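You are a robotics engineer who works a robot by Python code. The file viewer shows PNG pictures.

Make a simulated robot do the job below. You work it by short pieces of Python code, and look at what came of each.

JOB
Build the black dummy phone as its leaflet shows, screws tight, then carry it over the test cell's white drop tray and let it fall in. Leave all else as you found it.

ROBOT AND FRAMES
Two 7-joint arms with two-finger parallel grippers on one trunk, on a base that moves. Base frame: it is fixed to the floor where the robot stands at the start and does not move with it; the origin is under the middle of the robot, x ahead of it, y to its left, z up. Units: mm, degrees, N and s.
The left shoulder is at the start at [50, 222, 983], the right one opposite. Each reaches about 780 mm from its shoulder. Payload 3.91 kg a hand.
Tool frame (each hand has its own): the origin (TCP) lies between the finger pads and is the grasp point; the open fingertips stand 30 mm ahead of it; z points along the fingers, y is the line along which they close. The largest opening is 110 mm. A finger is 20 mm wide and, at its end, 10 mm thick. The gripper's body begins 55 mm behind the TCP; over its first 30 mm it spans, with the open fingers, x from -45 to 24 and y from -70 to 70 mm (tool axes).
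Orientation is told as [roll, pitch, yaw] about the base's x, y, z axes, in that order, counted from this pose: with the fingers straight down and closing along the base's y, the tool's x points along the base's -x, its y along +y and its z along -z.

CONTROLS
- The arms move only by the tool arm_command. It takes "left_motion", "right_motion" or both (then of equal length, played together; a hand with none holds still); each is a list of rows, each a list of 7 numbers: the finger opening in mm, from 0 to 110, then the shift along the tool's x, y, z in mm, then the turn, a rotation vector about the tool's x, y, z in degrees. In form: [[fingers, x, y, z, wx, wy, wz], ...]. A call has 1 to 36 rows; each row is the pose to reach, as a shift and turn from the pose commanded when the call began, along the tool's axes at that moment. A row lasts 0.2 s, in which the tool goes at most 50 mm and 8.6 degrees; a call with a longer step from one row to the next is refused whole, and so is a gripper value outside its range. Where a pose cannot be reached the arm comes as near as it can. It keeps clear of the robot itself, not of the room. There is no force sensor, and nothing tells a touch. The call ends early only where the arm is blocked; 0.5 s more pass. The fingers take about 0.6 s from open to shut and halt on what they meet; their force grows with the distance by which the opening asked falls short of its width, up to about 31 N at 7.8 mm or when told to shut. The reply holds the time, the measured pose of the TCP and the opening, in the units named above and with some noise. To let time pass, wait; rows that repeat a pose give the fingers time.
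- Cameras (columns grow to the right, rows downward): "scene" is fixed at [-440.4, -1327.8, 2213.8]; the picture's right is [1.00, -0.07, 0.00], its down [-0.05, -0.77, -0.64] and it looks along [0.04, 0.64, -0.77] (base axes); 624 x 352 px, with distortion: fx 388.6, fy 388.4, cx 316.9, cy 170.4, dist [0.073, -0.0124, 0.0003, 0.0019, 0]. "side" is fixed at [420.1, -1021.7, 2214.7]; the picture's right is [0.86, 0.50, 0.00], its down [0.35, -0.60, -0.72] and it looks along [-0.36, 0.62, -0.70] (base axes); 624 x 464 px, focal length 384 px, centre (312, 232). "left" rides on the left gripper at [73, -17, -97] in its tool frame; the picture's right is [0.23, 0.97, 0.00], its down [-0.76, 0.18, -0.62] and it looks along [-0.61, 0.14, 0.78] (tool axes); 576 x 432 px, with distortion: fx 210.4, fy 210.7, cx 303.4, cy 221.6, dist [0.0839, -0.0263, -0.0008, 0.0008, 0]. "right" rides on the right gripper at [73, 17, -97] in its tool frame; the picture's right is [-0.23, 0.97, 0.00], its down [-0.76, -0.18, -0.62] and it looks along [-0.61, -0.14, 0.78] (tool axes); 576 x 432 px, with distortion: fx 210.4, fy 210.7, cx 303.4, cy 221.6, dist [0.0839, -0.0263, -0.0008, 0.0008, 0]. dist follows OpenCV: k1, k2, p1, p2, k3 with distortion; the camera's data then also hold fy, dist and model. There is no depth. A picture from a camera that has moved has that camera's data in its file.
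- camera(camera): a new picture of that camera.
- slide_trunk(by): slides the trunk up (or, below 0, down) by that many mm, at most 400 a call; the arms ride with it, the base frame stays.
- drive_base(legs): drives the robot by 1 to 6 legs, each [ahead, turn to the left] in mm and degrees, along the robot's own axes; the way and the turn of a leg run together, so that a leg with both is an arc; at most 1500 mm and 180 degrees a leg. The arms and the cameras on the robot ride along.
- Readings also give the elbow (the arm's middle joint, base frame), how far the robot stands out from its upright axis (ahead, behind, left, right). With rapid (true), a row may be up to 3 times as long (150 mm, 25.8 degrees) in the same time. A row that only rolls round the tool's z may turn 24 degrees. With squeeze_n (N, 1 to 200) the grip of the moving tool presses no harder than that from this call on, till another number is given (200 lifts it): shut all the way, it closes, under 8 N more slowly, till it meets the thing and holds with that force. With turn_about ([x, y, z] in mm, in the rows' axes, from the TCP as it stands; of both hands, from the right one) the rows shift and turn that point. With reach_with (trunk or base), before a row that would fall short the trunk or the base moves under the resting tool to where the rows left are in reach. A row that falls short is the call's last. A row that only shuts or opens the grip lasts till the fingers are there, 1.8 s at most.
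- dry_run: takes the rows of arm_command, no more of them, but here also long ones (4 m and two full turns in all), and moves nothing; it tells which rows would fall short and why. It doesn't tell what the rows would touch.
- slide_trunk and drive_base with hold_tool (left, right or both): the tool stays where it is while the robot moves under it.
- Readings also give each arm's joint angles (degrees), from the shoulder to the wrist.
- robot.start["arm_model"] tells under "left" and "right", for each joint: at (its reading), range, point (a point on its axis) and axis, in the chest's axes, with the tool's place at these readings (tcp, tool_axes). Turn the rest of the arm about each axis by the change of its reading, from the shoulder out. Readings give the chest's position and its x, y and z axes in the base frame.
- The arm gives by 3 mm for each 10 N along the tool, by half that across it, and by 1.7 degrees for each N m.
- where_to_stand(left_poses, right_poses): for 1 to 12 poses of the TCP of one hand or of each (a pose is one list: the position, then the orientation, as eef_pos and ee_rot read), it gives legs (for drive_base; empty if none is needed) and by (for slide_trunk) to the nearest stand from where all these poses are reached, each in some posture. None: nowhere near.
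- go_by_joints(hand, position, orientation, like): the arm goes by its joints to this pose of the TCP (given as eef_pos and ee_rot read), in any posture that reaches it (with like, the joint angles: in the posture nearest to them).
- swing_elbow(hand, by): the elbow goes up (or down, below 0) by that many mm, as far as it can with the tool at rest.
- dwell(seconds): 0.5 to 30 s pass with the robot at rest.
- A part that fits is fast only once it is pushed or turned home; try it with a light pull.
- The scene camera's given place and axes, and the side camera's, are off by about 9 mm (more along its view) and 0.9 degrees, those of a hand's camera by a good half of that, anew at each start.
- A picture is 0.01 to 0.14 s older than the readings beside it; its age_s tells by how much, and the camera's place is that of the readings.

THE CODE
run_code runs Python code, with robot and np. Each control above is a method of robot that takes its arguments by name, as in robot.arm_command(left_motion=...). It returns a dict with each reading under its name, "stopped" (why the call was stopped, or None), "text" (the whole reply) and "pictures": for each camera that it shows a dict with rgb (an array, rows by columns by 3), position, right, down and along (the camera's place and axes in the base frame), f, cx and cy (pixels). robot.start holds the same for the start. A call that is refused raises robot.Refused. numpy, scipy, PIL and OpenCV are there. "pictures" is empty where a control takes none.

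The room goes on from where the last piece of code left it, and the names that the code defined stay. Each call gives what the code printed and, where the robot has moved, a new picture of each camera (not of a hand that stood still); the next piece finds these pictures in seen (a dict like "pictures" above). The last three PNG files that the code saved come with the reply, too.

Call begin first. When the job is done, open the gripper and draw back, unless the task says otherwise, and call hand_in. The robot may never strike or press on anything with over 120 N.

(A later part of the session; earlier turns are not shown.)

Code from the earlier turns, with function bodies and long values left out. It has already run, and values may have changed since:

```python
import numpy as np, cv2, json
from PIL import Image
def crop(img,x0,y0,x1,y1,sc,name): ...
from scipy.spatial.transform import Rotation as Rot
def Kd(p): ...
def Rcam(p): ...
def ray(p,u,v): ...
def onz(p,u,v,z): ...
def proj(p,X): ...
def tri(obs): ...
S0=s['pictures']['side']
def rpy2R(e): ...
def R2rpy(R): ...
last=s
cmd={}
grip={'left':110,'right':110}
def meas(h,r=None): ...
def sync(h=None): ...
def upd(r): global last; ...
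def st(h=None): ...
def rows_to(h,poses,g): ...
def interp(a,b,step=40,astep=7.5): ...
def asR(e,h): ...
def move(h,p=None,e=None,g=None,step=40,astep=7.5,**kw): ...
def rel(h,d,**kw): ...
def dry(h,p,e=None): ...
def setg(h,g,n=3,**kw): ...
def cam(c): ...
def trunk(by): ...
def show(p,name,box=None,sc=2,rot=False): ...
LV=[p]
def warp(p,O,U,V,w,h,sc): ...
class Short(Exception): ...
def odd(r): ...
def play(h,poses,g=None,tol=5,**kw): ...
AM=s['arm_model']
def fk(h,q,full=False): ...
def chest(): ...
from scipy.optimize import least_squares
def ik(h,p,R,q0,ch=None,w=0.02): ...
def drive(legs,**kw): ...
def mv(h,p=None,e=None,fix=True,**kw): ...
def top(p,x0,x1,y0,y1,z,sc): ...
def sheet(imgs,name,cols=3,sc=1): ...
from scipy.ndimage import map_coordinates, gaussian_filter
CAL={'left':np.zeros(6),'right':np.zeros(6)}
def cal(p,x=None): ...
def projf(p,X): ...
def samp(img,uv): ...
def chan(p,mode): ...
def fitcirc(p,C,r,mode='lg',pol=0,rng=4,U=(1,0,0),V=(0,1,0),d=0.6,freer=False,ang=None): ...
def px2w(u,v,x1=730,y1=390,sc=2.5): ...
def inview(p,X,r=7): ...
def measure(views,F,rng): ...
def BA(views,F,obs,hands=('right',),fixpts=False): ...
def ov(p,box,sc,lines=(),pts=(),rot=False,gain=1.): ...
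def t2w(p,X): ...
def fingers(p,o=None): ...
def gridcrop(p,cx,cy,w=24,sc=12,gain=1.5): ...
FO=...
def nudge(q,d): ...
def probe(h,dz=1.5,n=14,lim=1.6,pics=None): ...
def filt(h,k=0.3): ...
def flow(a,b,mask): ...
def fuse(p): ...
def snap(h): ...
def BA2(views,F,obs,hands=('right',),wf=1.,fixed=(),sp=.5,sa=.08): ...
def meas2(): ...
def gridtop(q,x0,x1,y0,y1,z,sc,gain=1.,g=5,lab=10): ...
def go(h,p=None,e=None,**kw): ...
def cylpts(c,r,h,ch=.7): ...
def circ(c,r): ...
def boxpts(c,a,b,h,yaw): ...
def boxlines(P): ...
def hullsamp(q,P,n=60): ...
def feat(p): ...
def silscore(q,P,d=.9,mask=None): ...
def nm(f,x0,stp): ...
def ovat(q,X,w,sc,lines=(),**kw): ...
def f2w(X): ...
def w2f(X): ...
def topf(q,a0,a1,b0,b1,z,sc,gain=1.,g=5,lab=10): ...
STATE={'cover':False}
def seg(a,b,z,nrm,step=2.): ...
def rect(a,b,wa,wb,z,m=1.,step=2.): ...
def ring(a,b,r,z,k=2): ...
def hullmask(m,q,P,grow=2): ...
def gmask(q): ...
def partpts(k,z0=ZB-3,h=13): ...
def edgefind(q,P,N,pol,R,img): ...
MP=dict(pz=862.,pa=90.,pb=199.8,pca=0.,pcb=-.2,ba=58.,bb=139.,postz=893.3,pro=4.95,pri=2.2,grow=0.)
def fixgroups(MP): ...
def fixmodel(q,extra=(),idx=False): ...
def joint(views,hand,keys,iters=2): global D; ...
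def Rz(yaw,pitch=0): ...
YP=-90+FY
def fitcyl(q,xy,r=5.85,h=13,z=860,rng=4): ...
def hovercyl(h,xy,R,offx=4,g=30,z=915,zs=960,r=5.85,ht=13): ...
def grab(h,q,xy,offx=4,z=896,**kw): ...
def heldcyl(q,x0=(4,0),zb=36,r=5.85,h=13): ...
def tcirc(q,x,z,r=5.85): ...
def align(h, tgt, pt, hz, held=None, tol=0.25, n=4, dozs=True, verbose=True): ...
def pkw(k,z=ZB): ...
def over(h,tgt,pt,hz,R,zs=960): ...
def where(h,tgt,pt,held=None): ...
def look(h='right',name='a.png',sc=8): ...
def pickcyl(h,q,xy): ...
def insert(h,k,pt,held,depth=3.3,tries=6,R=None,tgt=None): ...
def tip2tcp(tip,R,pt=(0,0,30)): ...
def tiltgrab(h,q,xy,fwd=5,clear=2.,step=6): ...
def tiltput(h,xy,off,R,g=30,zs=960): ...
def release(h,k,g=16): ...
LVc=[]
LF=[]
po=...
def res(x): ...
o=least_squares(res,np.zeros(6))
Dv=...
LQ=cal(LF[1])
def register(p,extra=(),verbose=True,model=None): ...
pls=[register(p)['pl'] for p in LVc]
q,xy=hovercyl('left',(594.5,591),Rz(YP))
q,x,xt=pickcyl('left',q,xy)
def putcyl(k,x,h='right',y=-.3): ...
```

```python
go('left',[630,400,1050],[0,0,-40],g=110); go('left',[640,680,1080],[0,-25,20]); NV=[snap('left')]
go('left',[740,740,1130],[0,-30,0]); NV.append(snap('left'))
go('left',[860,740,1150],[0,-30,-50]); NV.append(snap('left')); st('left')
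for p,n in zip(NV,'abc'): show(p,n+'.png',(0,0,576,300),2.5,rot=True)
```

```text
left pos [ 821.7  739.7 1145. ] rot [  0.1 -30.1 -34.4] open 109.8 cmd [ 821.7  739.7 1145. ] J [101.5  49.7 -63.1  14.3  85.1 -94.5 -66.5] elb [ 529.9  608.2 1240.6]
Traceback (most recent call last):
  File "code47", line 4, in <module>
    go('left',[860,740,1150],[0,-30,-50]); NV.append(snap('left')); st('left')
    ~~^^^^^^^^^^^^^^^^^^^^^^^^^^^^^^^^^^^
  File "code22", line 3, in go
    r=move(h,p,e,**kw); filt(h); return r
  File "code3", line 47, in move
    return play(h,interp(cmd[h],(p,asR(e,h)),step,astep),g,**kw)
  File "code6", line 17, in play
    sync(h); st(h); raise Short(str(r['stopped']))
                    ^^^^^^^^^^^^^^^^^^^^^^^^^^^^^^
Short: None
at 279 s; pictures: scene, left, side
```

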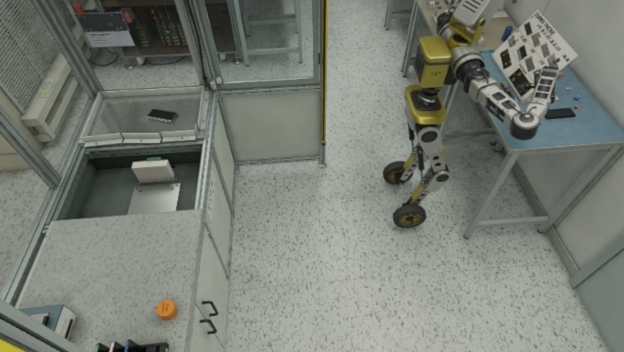

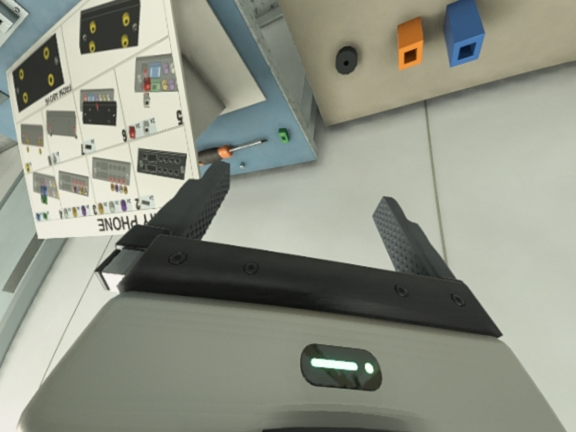

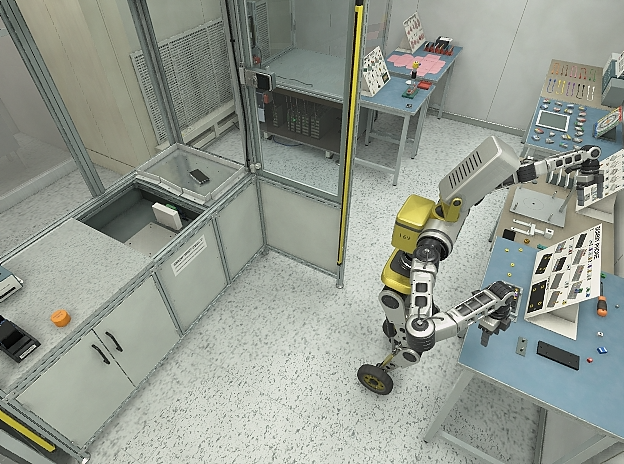

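```python
NV.append(snap('left')); NQ=[cal(p) for p in NV]
for p,n in zip(NV[:2],'ab'): show(p,n+'.png',(0,0,576,400),2.5)
show(NV[2],'c.png',(150,0,400,200),6)
q=NQ[2]
for n,(u,v,z) in dict(green=(284,135,867),silver=(242,164,867),tip=(266,140,864),neck=(230,151,875),tabBL=(317,159,860),stand=(265,98,862)).items(): print(n,onz(q,u,v,z))
```

```text
green [1000.96  583.45  867.  ]
silver [1060.21  426.47  867.  ]
tip [1005.47  535.18  864.  ]
neck [1003.48  438.42  875.  ]
tabBL [1098.85  622.56  860.  ]
stand [920.   587.25 862.  ]
at 279 s; pictures: a.png, b.png, c.png
```

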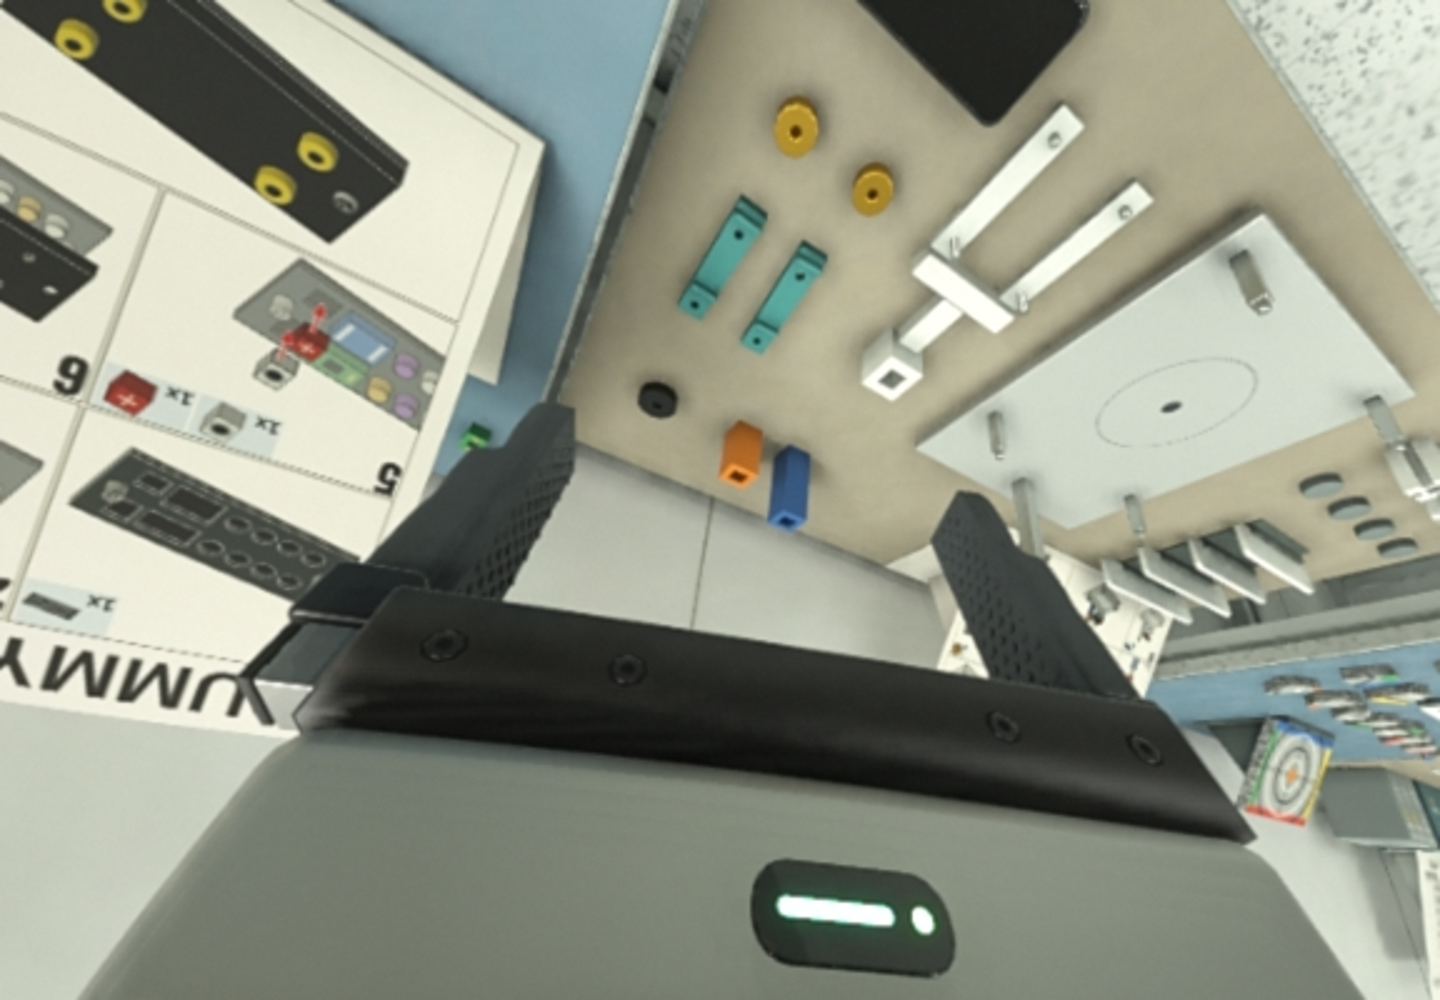

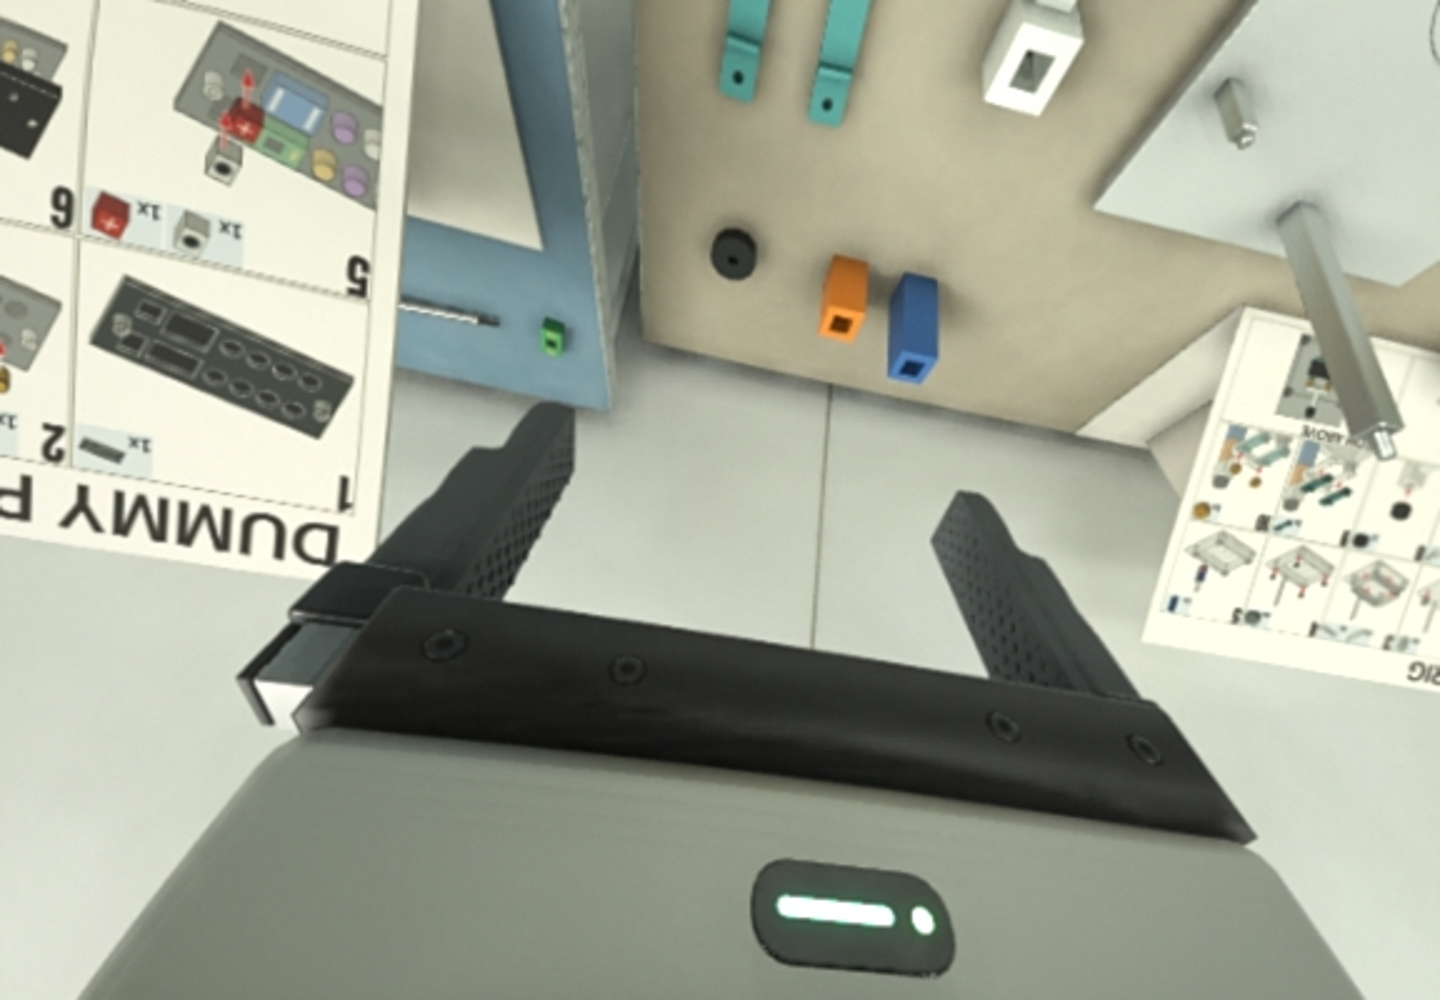

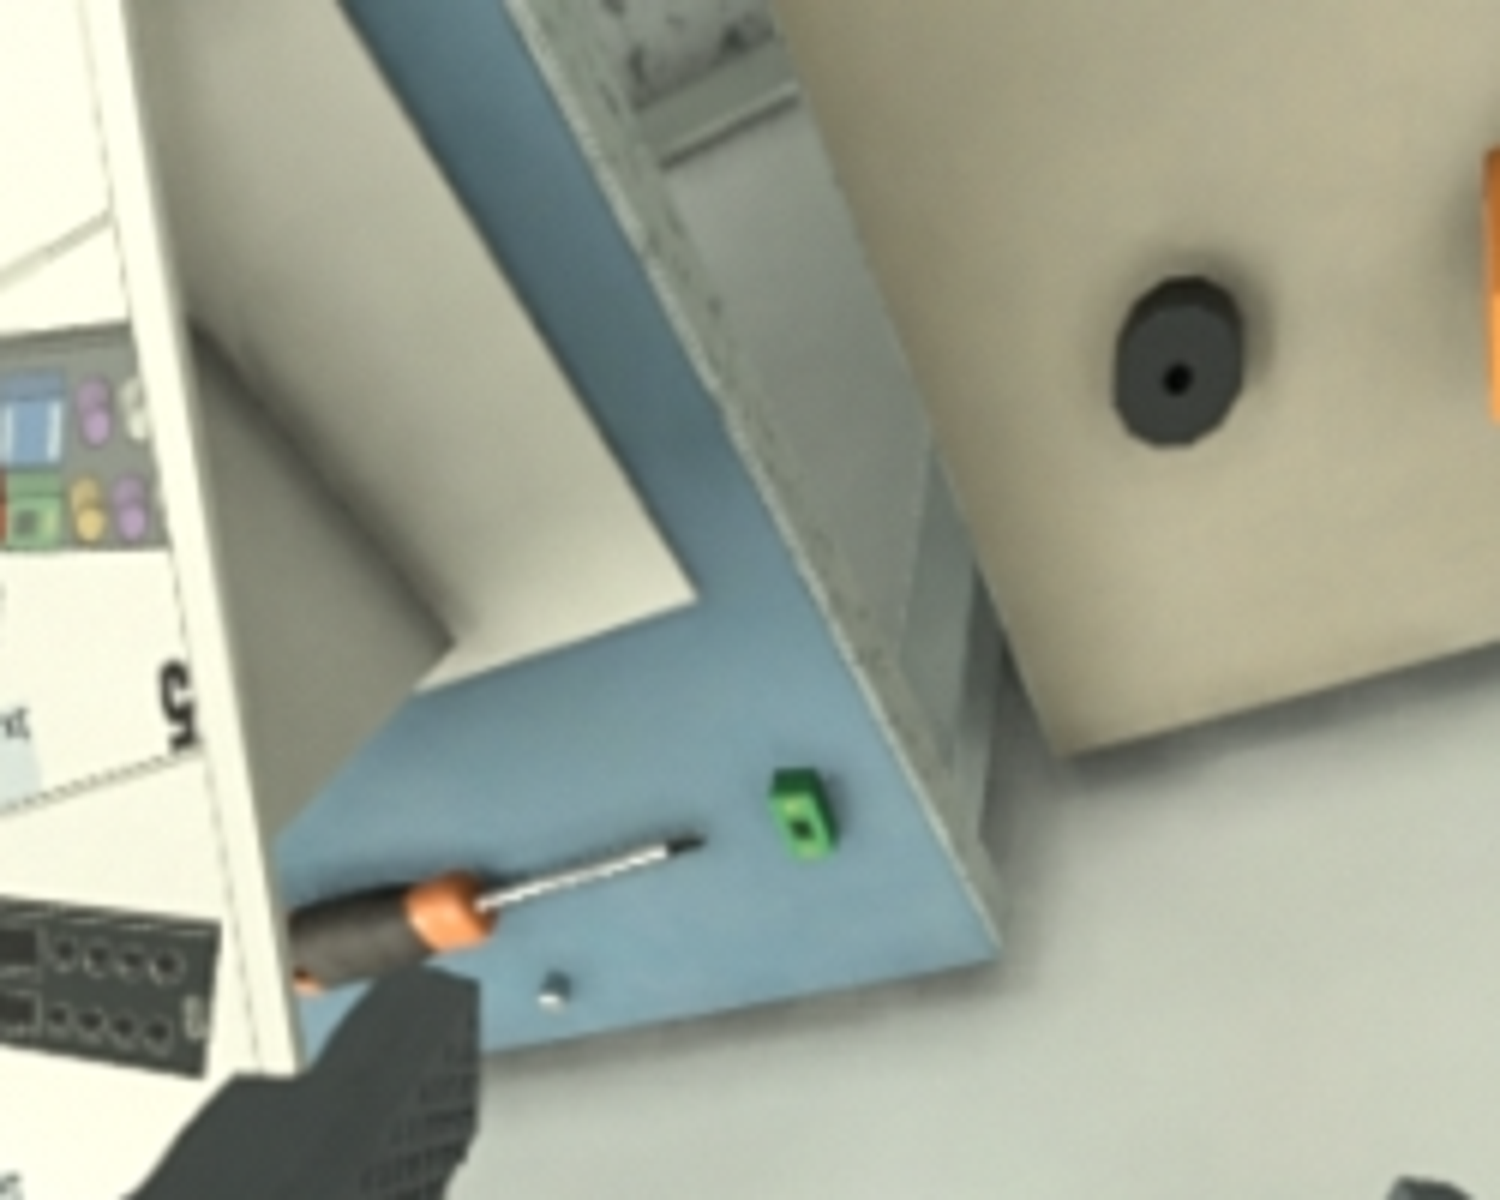

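```python
A,B,Cq=NQ
def T(*o): return tri([(q,u,v) for q,u,v in o])
print('tan corner',T((B,644/2.5,340/2.5),(Cq,150+1060/6,757/6)))
print('blue corner',T((B,611/2.5,411/2.5),(Cq,150+998/6,958/6)))
print('seam@tan',T((A,711/2.5,499/2.5),(B,831/2.5,386/2.5),(Cq,426.5,99)))
print('blue tube top',T((A,788/2.5,520/2.5),(B,912/2.5,368/2.5),(Cq,465,52)))
print('post base',T((A,1021/2.5,484/2.5),(B,1297/2.5,212/2.5)))
Xb=T((A,1021/2.5,484/2.5),(B,1297/2.5,212/2.5))[0]; o,r=ray(B,1386/2.5,452/2.5); t=((Xb[:2]-o[:2])@r[:2])/(r[:2]@r[:2]); print('post top',o+t*r)
print('leaf TL',T((Cq,200,229),(cal({**LV[0],'hand':'left'}),446,235)) )
print('leaf BL',onz(A,546/2.5,144/2.5,862), 'support',onz(Cq,150+455/6,640/6,863))
l0=cal({**LV[0],'hand':'left'}); l2=cal({**LV[2],'hand':'left'}); 
print('leaf TR',tri([(l0,149.5,180),(S0,440+800/5-.5,190+530/5-.5)]))
print('leaf TL',tri([(l0,446,235),(S0,440+810/5-.5,190+167/5-.5)]))
# wall: the seam is a vertical line
for q,pp in((A,[(711,499),(693,625)]),(B,[(831,386),(812,648)])):
    o,r1=ray(q,pp[0][0]/2.5,pp[0][1]/2.5); print(o[:2],r1[:2]/r1[0])
r=robot.where_to_stand(left_poses=[[*tip2tcp([1003,584,868],Rz(-45,-35)),0,-35,-45]]); print(r['text'])
r=robot.where_to_stand(right_poses=[[*tip2tcp([1003,584,868],Rz(-45,-35)),0,-35,-45]]); print(r['text'])
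r=robot.where_to_stand(left_poses=[[*tip2tcp([1060,427,868],Rz(70,-45)),0,-45,70]]); print(r['text'])
r=robot.where_to_stand(right_poses=[[*tip2tcp([1060,427,868],Rz(70,-45)),0,-45,70]]); print(r['text'])
```

```text
tan corner (array([1095.71,  640.68,  765.06]), [0.2, 0.2])
blue corner (array([1089.79,  625.55,  867.86]), [1.5, 1.5])
seam@tan (array([1095.33,  853.63,  767.24]), [4.5, 1.1, 4.2])
blue tube top (array([955.3 , 882.88, 853.67]), [1.4, 1.4, 2.1])
post base (array([ 815.48, 1087.21,  790.95]), [0.7, 0.7])
post top [ 814.46 1087.74  981.2 ]
leaf TL (array([ 871.94,  585.39, 1126.5 ]), [1.5, 1.5])
leaf BL [732.26 587.73 862.  ] support [912.57 505.11 863.  ]
leaf TR (array([ 878.59,  172.07, 1126.7 ]), [0.4, 0.4])
leaf TL (array([ 870.75,  588.39, 1127.88]), [4.0, 4.0])
[539.07 620.6 ] [1.   0.41]
[620.66 719.77] [1.   0.28]
legs: [[0.0, 63.4], [167.7, 0.0], [0.0, -93.4]]
by: 0.0
legs: [[0.0, 63.4], [167.7, 0.0], [0.0, 26.6]]
by: -100.0
legs: [[0.0, -45.0], [106.1, 0.0], [0.0, -15.0]]
by: -300.0
legs: [[75.0, 0.0], [0.0, 90.0]]
by: 0.0
at 279 s; pictures: scene, side
```

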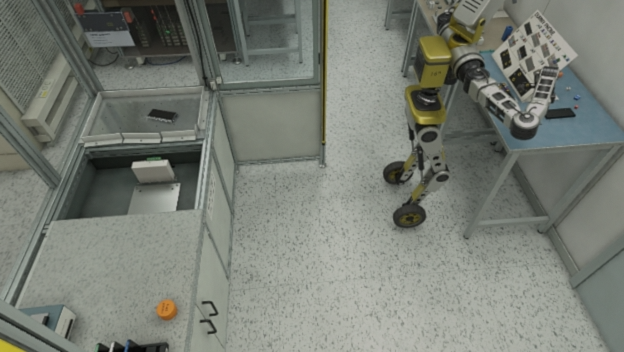

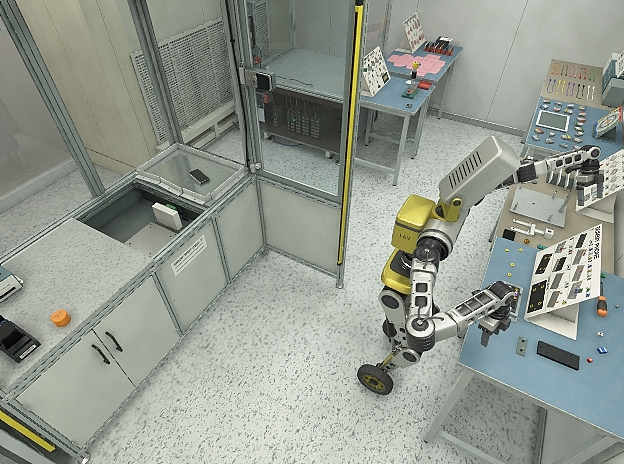

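```python
def boxd(P,c,half,R=np.eye(3)):
    d=np.abs((P-c)@R)-half; return np.linalg.norm(np.maximum(d,0),axis=1)+np.minimum(d.max(1),0)
up=np.array([143,0,265.]);Lp=np.linalg.norm(up);up/=Lp; Rp=np.array([up,[0,1,0],np.cross(up,[0,1,0])]).T
OBS={'panel':(np.array([806,379,993.]),np.array([Lp/2+3,211,5]),Rp),'support':(np.array([875,378,960.]),np.array([40,130,100.]),np.eye(3)),
 'wall':(np.array([1610,0,1000.]),np.array([500,3000,1500.]),np.eye(3)),'table':(np.array([822,240,835.]),np.array([280,385,25.]),np.eye(3)),
 'tan':(np.array([822,1100,770.]),np.array([280,460,90.]),np.eye(3)),'post':(np.array([815,1088,880.]),np.array([15,15,105.]),np.eye(3)),
 'cell':(np.array([-755,1557,1000.]),np.array([510,1010,1200.]),np.eye(3))}
def handpts(h,p,R,g=40):
    sy=1 if h=='right' else -1
    L=[[x,y,z] for x in(-45,24) for y in(-72,-36,0,36,72) for z in(-55,-85,-110)]+[[73+a,sy*17+b,-97+c] for a in(-5,25) for b in(-22,22) for c in(-25,12)]+[[x,s_*(g/2+16),z] for x in(-10,10) for s_ in(1,-1) for z in(-40,0)]
    return p+np.array(L,float)@R.T
def clearance(h,q,ch=None,g=40):
    c,Rc=ch or chest(); p,R,P,A=fk(h,q,True); P=c+P@Rc.T; p=c+Rc@p; R=Rc@R
    t=np.linspace(0,1,9)[:,None]
    parts={'upper':(P[1]+t*(P[3]-P[1]),60),'fore':(P[3]+t*(P[5]-P[3]),52),'wrist':(P[5]+t*(p-R[:,2]*110-P[5]),45),'hand':(handpts(h,p,R,g),0)}
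    out=sorted((round(float(boxd(X,*o).min()-r)),n,k) for n,(X,r) in parts.items() for k,o in OBS.items())
    return out[:3],P[3]
def mkch(x,y,hd,z): return np.array([x,y,z],float),Rot.from_euler('z',hd,degrees=True).as_matrix()
def test(h,tip,e,ch,q0=None):
    R=asR(e,h); q,er=ik(h,tip2tcp(tip,R),R,np.array(last[h+'_joint angles'] if q0 is None else q0,float),ch); print(np.round(q),round(er,1),*clearance(h,q,ch)); return q
q0=[90,60,-80,60,85,-80,0]
for ch in(mkch(300,720,-75,1150),mkch(310,680,-60,1150),mkch(300,760,-90,1150)):
    print(ch[0])
    for tip,e in(([1003,584,868],[0,-30,-90]),([1003,584,960],[0,-30,-90]),([1060,427,868],[0,-48,-70]),([1060,427,868],[0,-55,-65]),([1040,470,930],[0,-50,-70]),([600,450,868],[0,-30,-90])): test('left',tip,e,ch,q0)
```

```text
[ 300.  720. 1150.]
[  83.  106. -104.   76.  125.  -52.  -60.] 0.0 [(29, 'hand', 'table'), (35, 'hand', 'wall'), (43, 'hand', 'tan')] [ 792.23  866.87 1153.45]
[ 85. 110. -88.  79. 114. -68. -50.] 0.0 [(35, 'hand', 'wall'), (55, 'fore', 'wall'), (58, 'hand', 'panel')] [ 783.86  881.73 1157.38]
[  5.  57.  21.  64.  74. -55. -35.] 0.0 [(-6, 'hand', 'wall'), (12, 'hand', 'table'), (37, 'hand', 'support')] [780.88 762.62 995.99]
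[  3.  48.  31.  70.  65. -51. -33.] 0.0 [(-6, 'hand', 'table'), (3, 'hand', 'wall'), (26, 'hand', 'support')] [754.58 762.17 959.26]
[ 78. 101. -96.  81. 123. -27. -36.] 0.0 [(15, 'hand', 'wall'), (32, 'hand', 'support'), (58, 'fore', 'panel')] [ 804.6   839.8  1155.21]
[ 117.   69. -147.  144.   39.  -52.   76.] 11.2 [(25, 'hand', 'table'), (68, 'upper', 'panel'), (71, 'fore', 'panel')] [ 820.66  690.22 1189.73]
[ 310.  680. 1150.]
[ -5.  74.   8.  76.  96. -69. -51.] 0.0 [(29, 'hand', 'table'), (35, 'hand', 'wall'), (43, 'hand', 'tan')] [ 782.34  879.78 1068.73]
[ 53.  93. -55.  79. 114. -67. -48.] 0.0 [(35, 'hand', 'wall'), (55, 'fore', 'wall'), (58, 'hand', 'panel')] [ 790.2   888.88 1157.45]
[ 31.  53. -11.  62.  75. -53. -33.] 0.0 [(-6, 'hand', 'wall'), (12, 'hand', 'table'), (37, 'hand', 'support')] [ 786.04  769.34 1002.82]
[ 22.  49.  -0.  68.  69. -46. -30.] 0.0 [(-6, 'hand', 'table'), (3, 'hand', 'wall'), (26, 'hand', 'support')] [766.8  779.62 974.81]
[ 15.  64.   0.  79.  81. -54. -25.] 0.0 [(15, 'hand', 'wall'), (32, 'hand', 'support'), (62, 'fore', 'panel')] [ 785.83  835.54 1029.45]
[ 54.  61. -78. 144.  40. -73.  54.] 0.0 [(29, 'hand', 'table'), (76, 'hand', 'tan'), (78, 'fore', 'panel')] [ 810.75  757.2  1057.01]
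[ 300.  760. 1150.]
[ 101.  125. -109.   75.  112.  -61.  -58.] 0.0 [(29, 'hand', 'table'), (35, 'hand', 'wall'), (43, 'hand', 'tan')] [ 775.61  863.12 1113.37]
[ 95. 126. -90.  78. 109. -74. -51.] 0.0 [(35, 'hand', 'wall'), (55, 'fore', 'wall'), (58, 'hand', 'panel')] [ 774.1   869.17 1135.39]
[ 113.  107. -130.   64.  125.  -29.  -44.] 0.0 [(-6, 'hand', 'wall'), (12, 'hand', 'table'), (37, 'hand', 'support')] [ 810.82  773.43 1109.06]
[ 121.  114. -133.   70.  114.  -21.  -37.] 0.0 [(-6, 'hand', 'table'), (3, 'hand', 'wall'), (26, 'hand', 'support')] [ 800.62  794.49 1084.09]
[ 102.  120. -108.   80.  110.  -36.  -33.] 0.0 [(15, 'hand', 'wall'), (32, 'hand', 'support'), (58, 'fore', 'panel')] [ 789.38  838.32 1116.11]
[ 122.  100. -147.  144.   46.  -61.   54.] 21.9 [(20, 'hand', 'table'), (70, 'fore', 'panel'), (70, 'hand', 'panel')] [ 816.92  737.44 1112.76]
at 279 s; pictures: none, as the robot has not moved
```

```python
def bpose(): return np.array(last['robot x, y, heading'])
def l2w(p,e):
    x,y,hd=bpose(); Rb=Rot.from_euler('z',hd,degrees=True).as_matrix(); return Rb@np.array(p,float)+[x,y,0],Rb@rpy2R(e)
def gol(h,p,e,**kw):
    P,R=l2w(p,e); return go(h,P,R,**kw)
go('left',[700,650,1150],[0,-30,0])
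gol('left',[400,170,1120],[0,-20,-30],g=30); gol('right',[400,-150,1120],[0,-20,20],g=30)
for h in('left','right'): upd(robot.swing_elbow(hand=h,by=-100))
sync(); st(); print(last['stands out'])
```

```text
left pos [ 677.5  341.5 1118.9] rot [ -0.4 -19.8 -31.1] open 29.6 cmd [ 677.5  341.5 1118.9] J [  66.    42.2  -37.4  123.2   79.4 -113.7   36. ] elb [ 545.3  586.1 1112. ]
right pos [ 672.3   18.7 1121.2] rot [  0.2 -19.8  18.8] open 30.1 cmd [ 672.3   18.7 1121.2] J [  73.5   40.6  -46.8  123.4 -101.3  112.4 -128.4] elb [ 546.5 -234.  1136. ]
[433.0, 293.0, 485.0, 476.0]
at 287 s; pictures: scene, right, left, side
```

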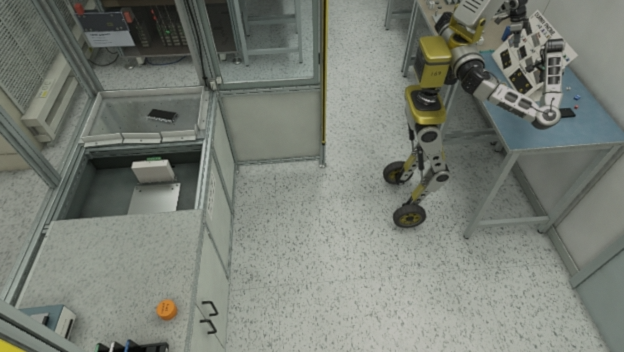

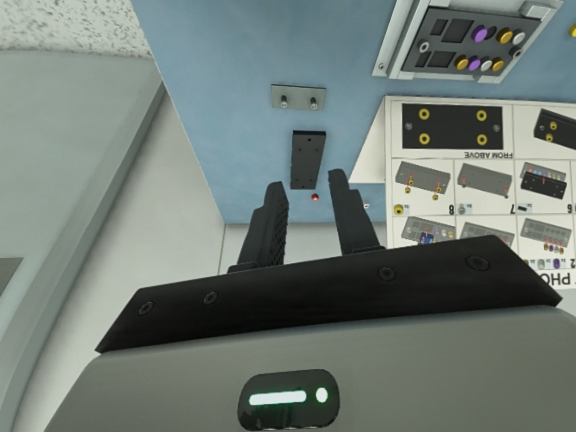

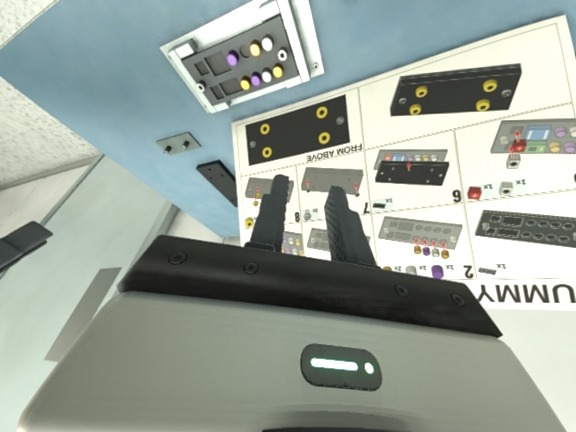

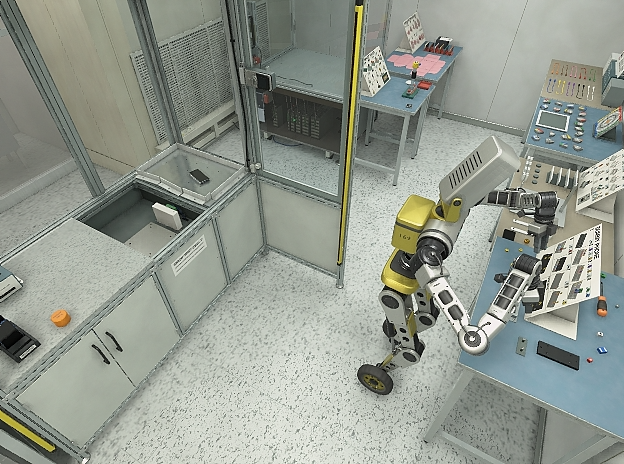

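```python
trunk(50)
drive([[0,-90]]); x,y,hd=bpose()
drive([[-(710-y),0]]); drive([[0,-78-bpose()[2]]]); st(); print(last['stands out'])
```

```text
None [] [275.8, 178.2, -92.0] [274.9, 176.4, 1238.2]
stopped in leg 1: the robot was blocked (the scanner: something stands in the base's way); the commanded pose is now the measured one [] [287.0, 559.6, -91.8] [286.8, 560.0, 1237.3]
None [] [284.9, 561.5, -77.9] [287.0, 560.0, 1237.3]
left pos [ 536.7  203.8 1166.8] rot [  -0.5  -19.9 -108.3] open 29.6 cmd [ 536.7  203.8 1166.8] J [  66.6   42.2  -37.6  123.1   79.9 -113.7   36.3] elb [ 745.4  385.  1161.9]
right pos [ 221.7  136.7 1170.2] rot [ -0.1 -19.9 -58.4] open 30.1 cmd [ 221.7  136.7 1170.2] J [  73.9   40.5  -46.7  123.3 -101.   112.8 -128.2] elb [ -51.9  202.1 1185.3]
[432.0, 293.0, 485.0, 476.0]
at 301 s; pictures: scene, right, left, side
```

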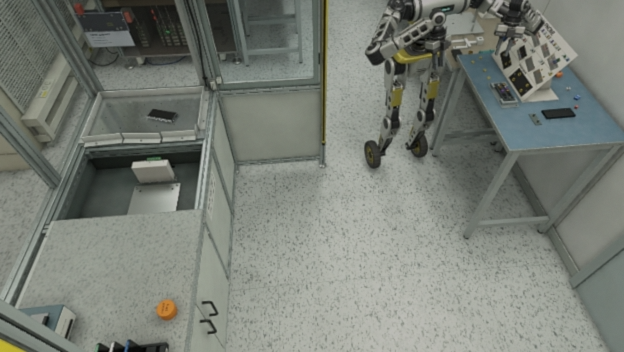

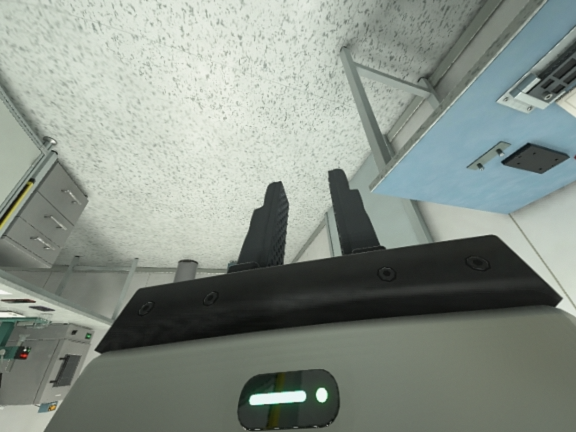

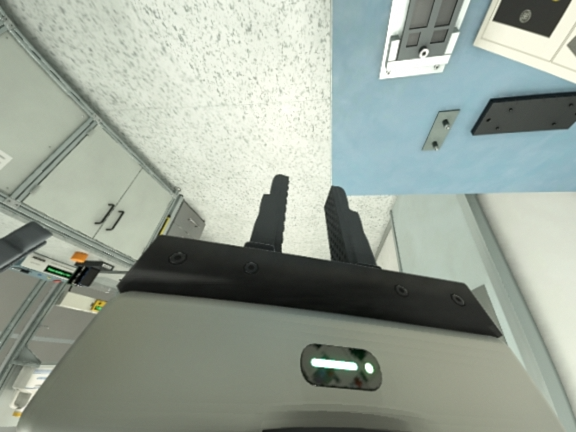

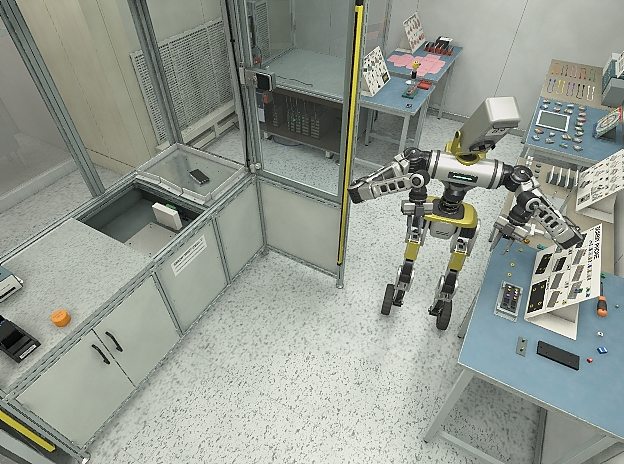

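```python
drive([[-150,0]]); st('left')
ch=chest()
for dz in(0,-90):
  for tip,e in(([1003,584,868],[0,-30,-90]),([1003,620,960],[0,-30,-90]),([1060,427,868],[0,-45,-65]),([800,760,1050],[0,-30,-90])): test('left',tip,e,(ch[0]+[0,0,dz],ch[1]),q0)
```

```text
None [] [254.3, 702.1, -78.1] [256.4, 706.2, 1239.0]
left pos [ 505.8  349.9 1166.3] rot [  -0.5  -19.9 -108.4] open 29.6 cmd [ 505.8  349.9 1166.3] J [  66.5   42.3  -37.6  123.1   79.9 -113.7   36.3] elb [ 717.3  527.1 1164.3]
[  98.   94. -147.   51.  164.  -48.  -92.] 2.1 [(30, 'hand', 'table'), (37, 'hand', 'wall'), (44, 'hand', 'tan')] [ 773.93  771.2  1221.06]
[ 106.  112. -114.   60.  118.  -67.  -71.] 0.0 [(35, 'hand', 'wall'), (55, 'fore', 'wall'), (62, 'wrist', 'wall')] [ 743.99  845.26 1204.98]
[ 20.  51.  28.  36.  65. -52. -55.] 0.0 [(-15, 'fore', 'panel'), (-3, 'hand', 'wall'), (20, 'hand', 'table')] [ 730.98  675.21 1073.78]
[ 124.  147.  -80.  105.   94. -115.  -52.] 38.7 [(155, 'hand', 'panel'), (185, 'wrist', 'panel'), (187, 'upper', 'tan')] [ 618.26  934.24 1107.04]
[  97.  106. -114.   60.  126.  -61.  -69.] 0.0 [(29, 'hand', 'table'), (35, 'hand', 'wall'), (43, 'hand', 'tan')] [ 756.23  823.99 1132.95]
[ 94. 112. -91.  63. 114. -77. -63.] 0.0 [(35, 'hand', 'wall'), (55, 'fore', 'wall'), (62, 'wrist', 'wall')] [ 741.88  852.82 1142.78]
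[  8.  61.  24.  53.  73. -56. -37.] 0.0 [(-3, 'hand', 'wall'), (16, 'fore', 'panel'), (20, 'hand', 'table')] [ 749.45  720.63 1013.81]
[ 116.  147.  -65.  109.  106. -115.  -44.] 8.1 [(131, 'upper', 'tan'), (139, 'fore', 'tan'), (169, 'hand', 'panel')] [ 612.89  953.52 1051.4 ]
at 303 s; pictures: scene, right, left, side
```

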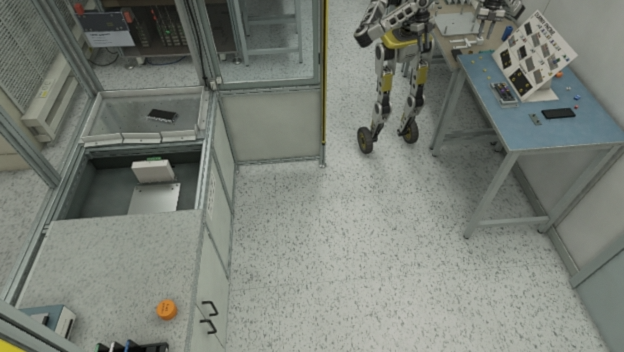

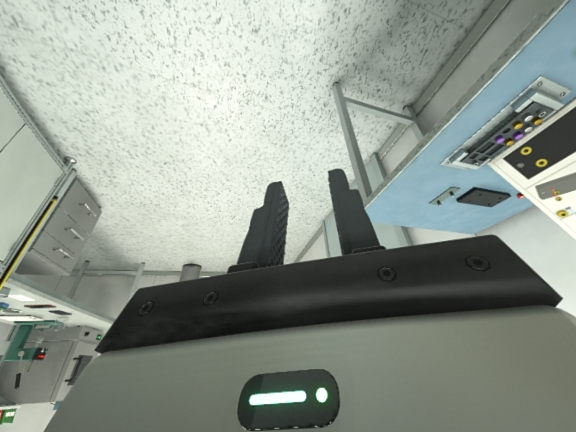

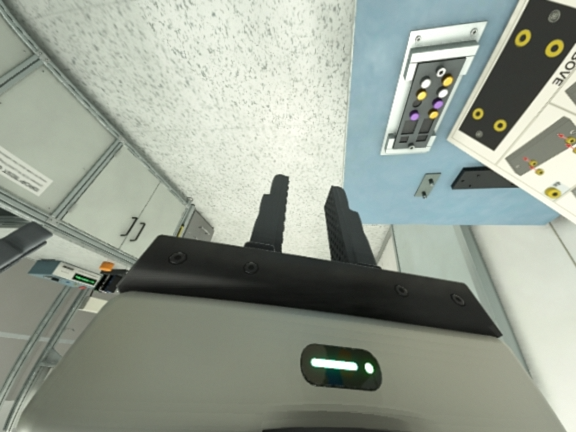

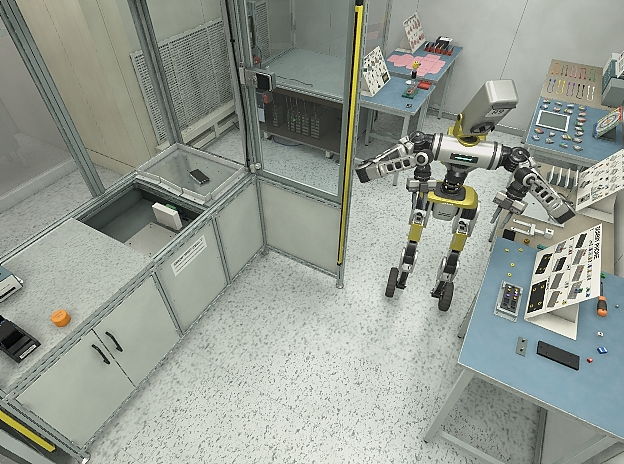

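```python
def ikn(h,p,R,q0):
    c,Rc=chest(); pl=Rc.T@(np.array(p,float)-c); Rl=Rc.T@R; rg=np.array(AM[h]['range']); q0=np.clip(q0,rg[:,0]+.1,rg[:,1]-.1)
    def f(q):
        pp,RR=fk(h,q); return np.r_[pp-pl,Rot.from_matrix(RR@Rl.T).as_rotvec(degrees=True)*3,.03*(q-q0)]
    o=least_squares(f,q0,bounds=(rg[:,0],rg[:,1])); return o.x,np.linalg.norm(o.fun[:6])
def sgo(h,p,e=None,thr=8,chunk=60,g=None,quiet=False,ignore=()):
    R=asR(e,h); p=np.array(p,float)
    for P,RR in interp(cmd[h],(p,R),chunk,12):
        q,er=ikn(h,P,RR,np.array(last[h+'_joint angles'])); cl,_=clearance(h,q,g=grip[h]); cl=[c for c in cl if c[1:] not in ignore]
        if (cl and cl[0][0]<thr) or er>8: print('HALT before',P,cl,er,q); st(h); raise Short('clear')
        move(h,P,RR,g=g,step=30)
    filt(h)
    if not quiet: print(cmd[h][0],np.array(last[h+'_joint angles']),*clearance(h,last[h+'_joint angles'],g=grip[h]))
trunk(-90)
sgo('left',[620,520,1060],[0,-20,-70]); sgo('left',[760,660,1040],[0,-20,-50]); sgo('left',[900,700,1020],[0,-25,-50])
W=[snap('left')]
sgo('left',[980,650,980],[0,-28,-85]); W.append(snap('left'))
for p,n in zip(W,'ab'): show(p,n+'.png',(0,0,576,330),2.5)
```

```text
left pos [ 580.8  462.2 1065.6] rot [ -0.3 -19.9 -82.9] open 29.6 cmd [ 580.8  462.2 1065.6] J [ 69.   79.7 -39.6 143.8  95.  -99.7  57.3] elb [ 781.8  694.  1137.6]
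Traceback (most recent call last):
  File "code54", line 16, in <module>
    sgo('left',[620,520,1060],[0,-20,-70]); sgo('left',[760,660,1040],[0,-20,-50]); sgo('left',[900,700,1020],[0,-25,-50])
    ~~~^^^^^^^^^^^^^^^^^^^^^^^^^^^^^^^^^^^
  File "code54", line 12, in sgo
    move(h,P,RR,g=g,step=30)
    ~~~~^^^^^^^^^^^^^^^^^^^^
  File "code3", line 47, in move
    return play(h,interp(cmd[h],(p,asR(e,h)),step,astep),g,**kw)
  File "code6", line 17, in play
    sync(h); st(h); raise Short(str(r['stopped']))
                    ^^^^^^^^^^^^^^^^^^^^^^^^^^^^^^
Short: None
at 307 s; pictures: scene, right, left, side
```

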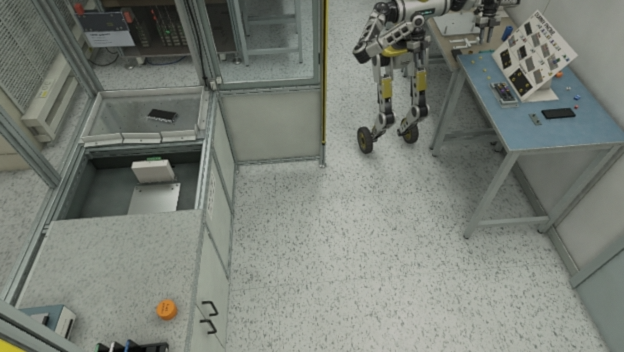

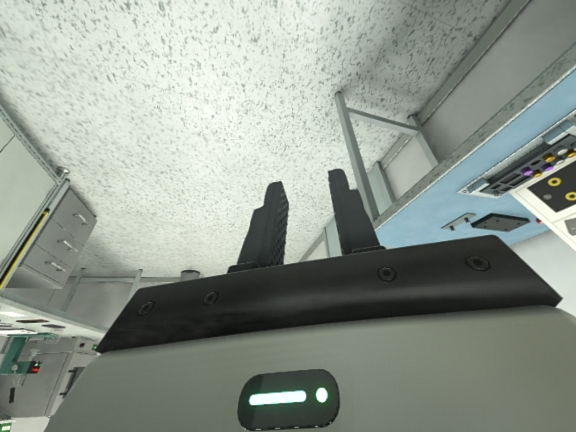

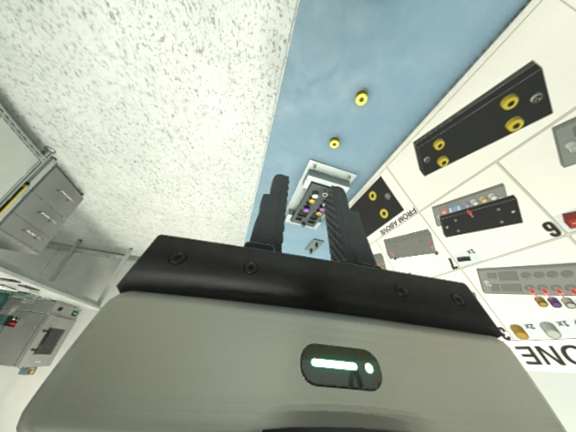

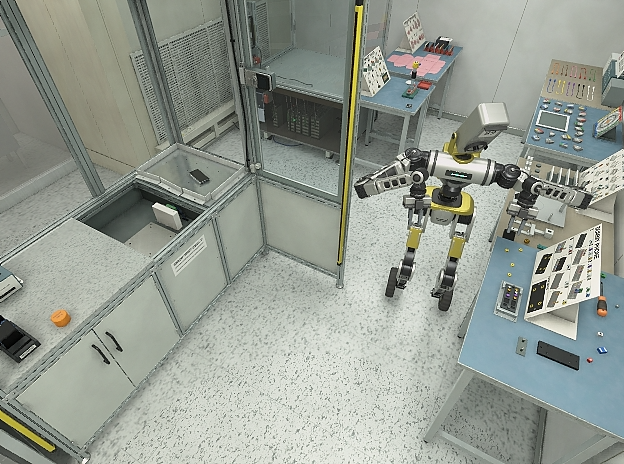

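```python
sgo('left',[690,480,1050],[0,-10,-80]); sgo('left',[740,600,1040],[0,-5,-80]); sgo('left',[800,690,1030],[0,-10,-70]); sgo('left',[900,700,1020],[0,-22,-50])
W=[snap('left')]
sgo('left',[980,650,980],[0,-28,-85]); W.append(snap('left'))
for p,n in zip(W,'ab'): show(p,n+'.png',(0,0,576,330),2.5)
```

```text
[ 690.    480.27 1050.06] [ 61.7  98.2 -43.3 128.6  99.7 -93.3  31.2] [(86, 'hand', 'panel'), (86, 'hand', 'support'), (122, 'fore', 'panel')] [ 771.33  781.34 1173.35]
[ 740.36  599.16 1040.57] [ 69.1 126.5 -59.6 130.7 107.1 -86.8   5.9] [(36, 'hand', 'panel'), (77, 'hand', 'support'), (86, 'wrist', 'panel')] [ 698.04  898.65 1216.94]
[ 800.27  690.06 1030.09] [ 77.2 143.9 -73.5 123.8 104.9 -81.8 -10.4] [(77, 'hand', 'panel'), (95, 'wrist', 'panel'), (127, 'fore', 'panel')] [ 625.61  958.51 1205.6 ]
[ 899.76  700.18 1020.51] [ 80.3 140.  -79.4 108.2  99.3 -70.   -2.8] [(48, 'hand', 'panel'), (97, 'wrist', 'panel'), (127, 'fore', 'panel')] [ 643.16  952.15 1185.02]
[979.76 650.33 980.03] [ 91.1 119.3 -89.6  75.3 111.4 -73.9 -53.6] [(58, 'hand', 'wall'), (69, 'hand', 'panel'), (87, 'fore', 'wall')] [ 721.98  883.33 1142.7 ]
at 318 s; pictures: scene, left, side, a.png, b.png
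```

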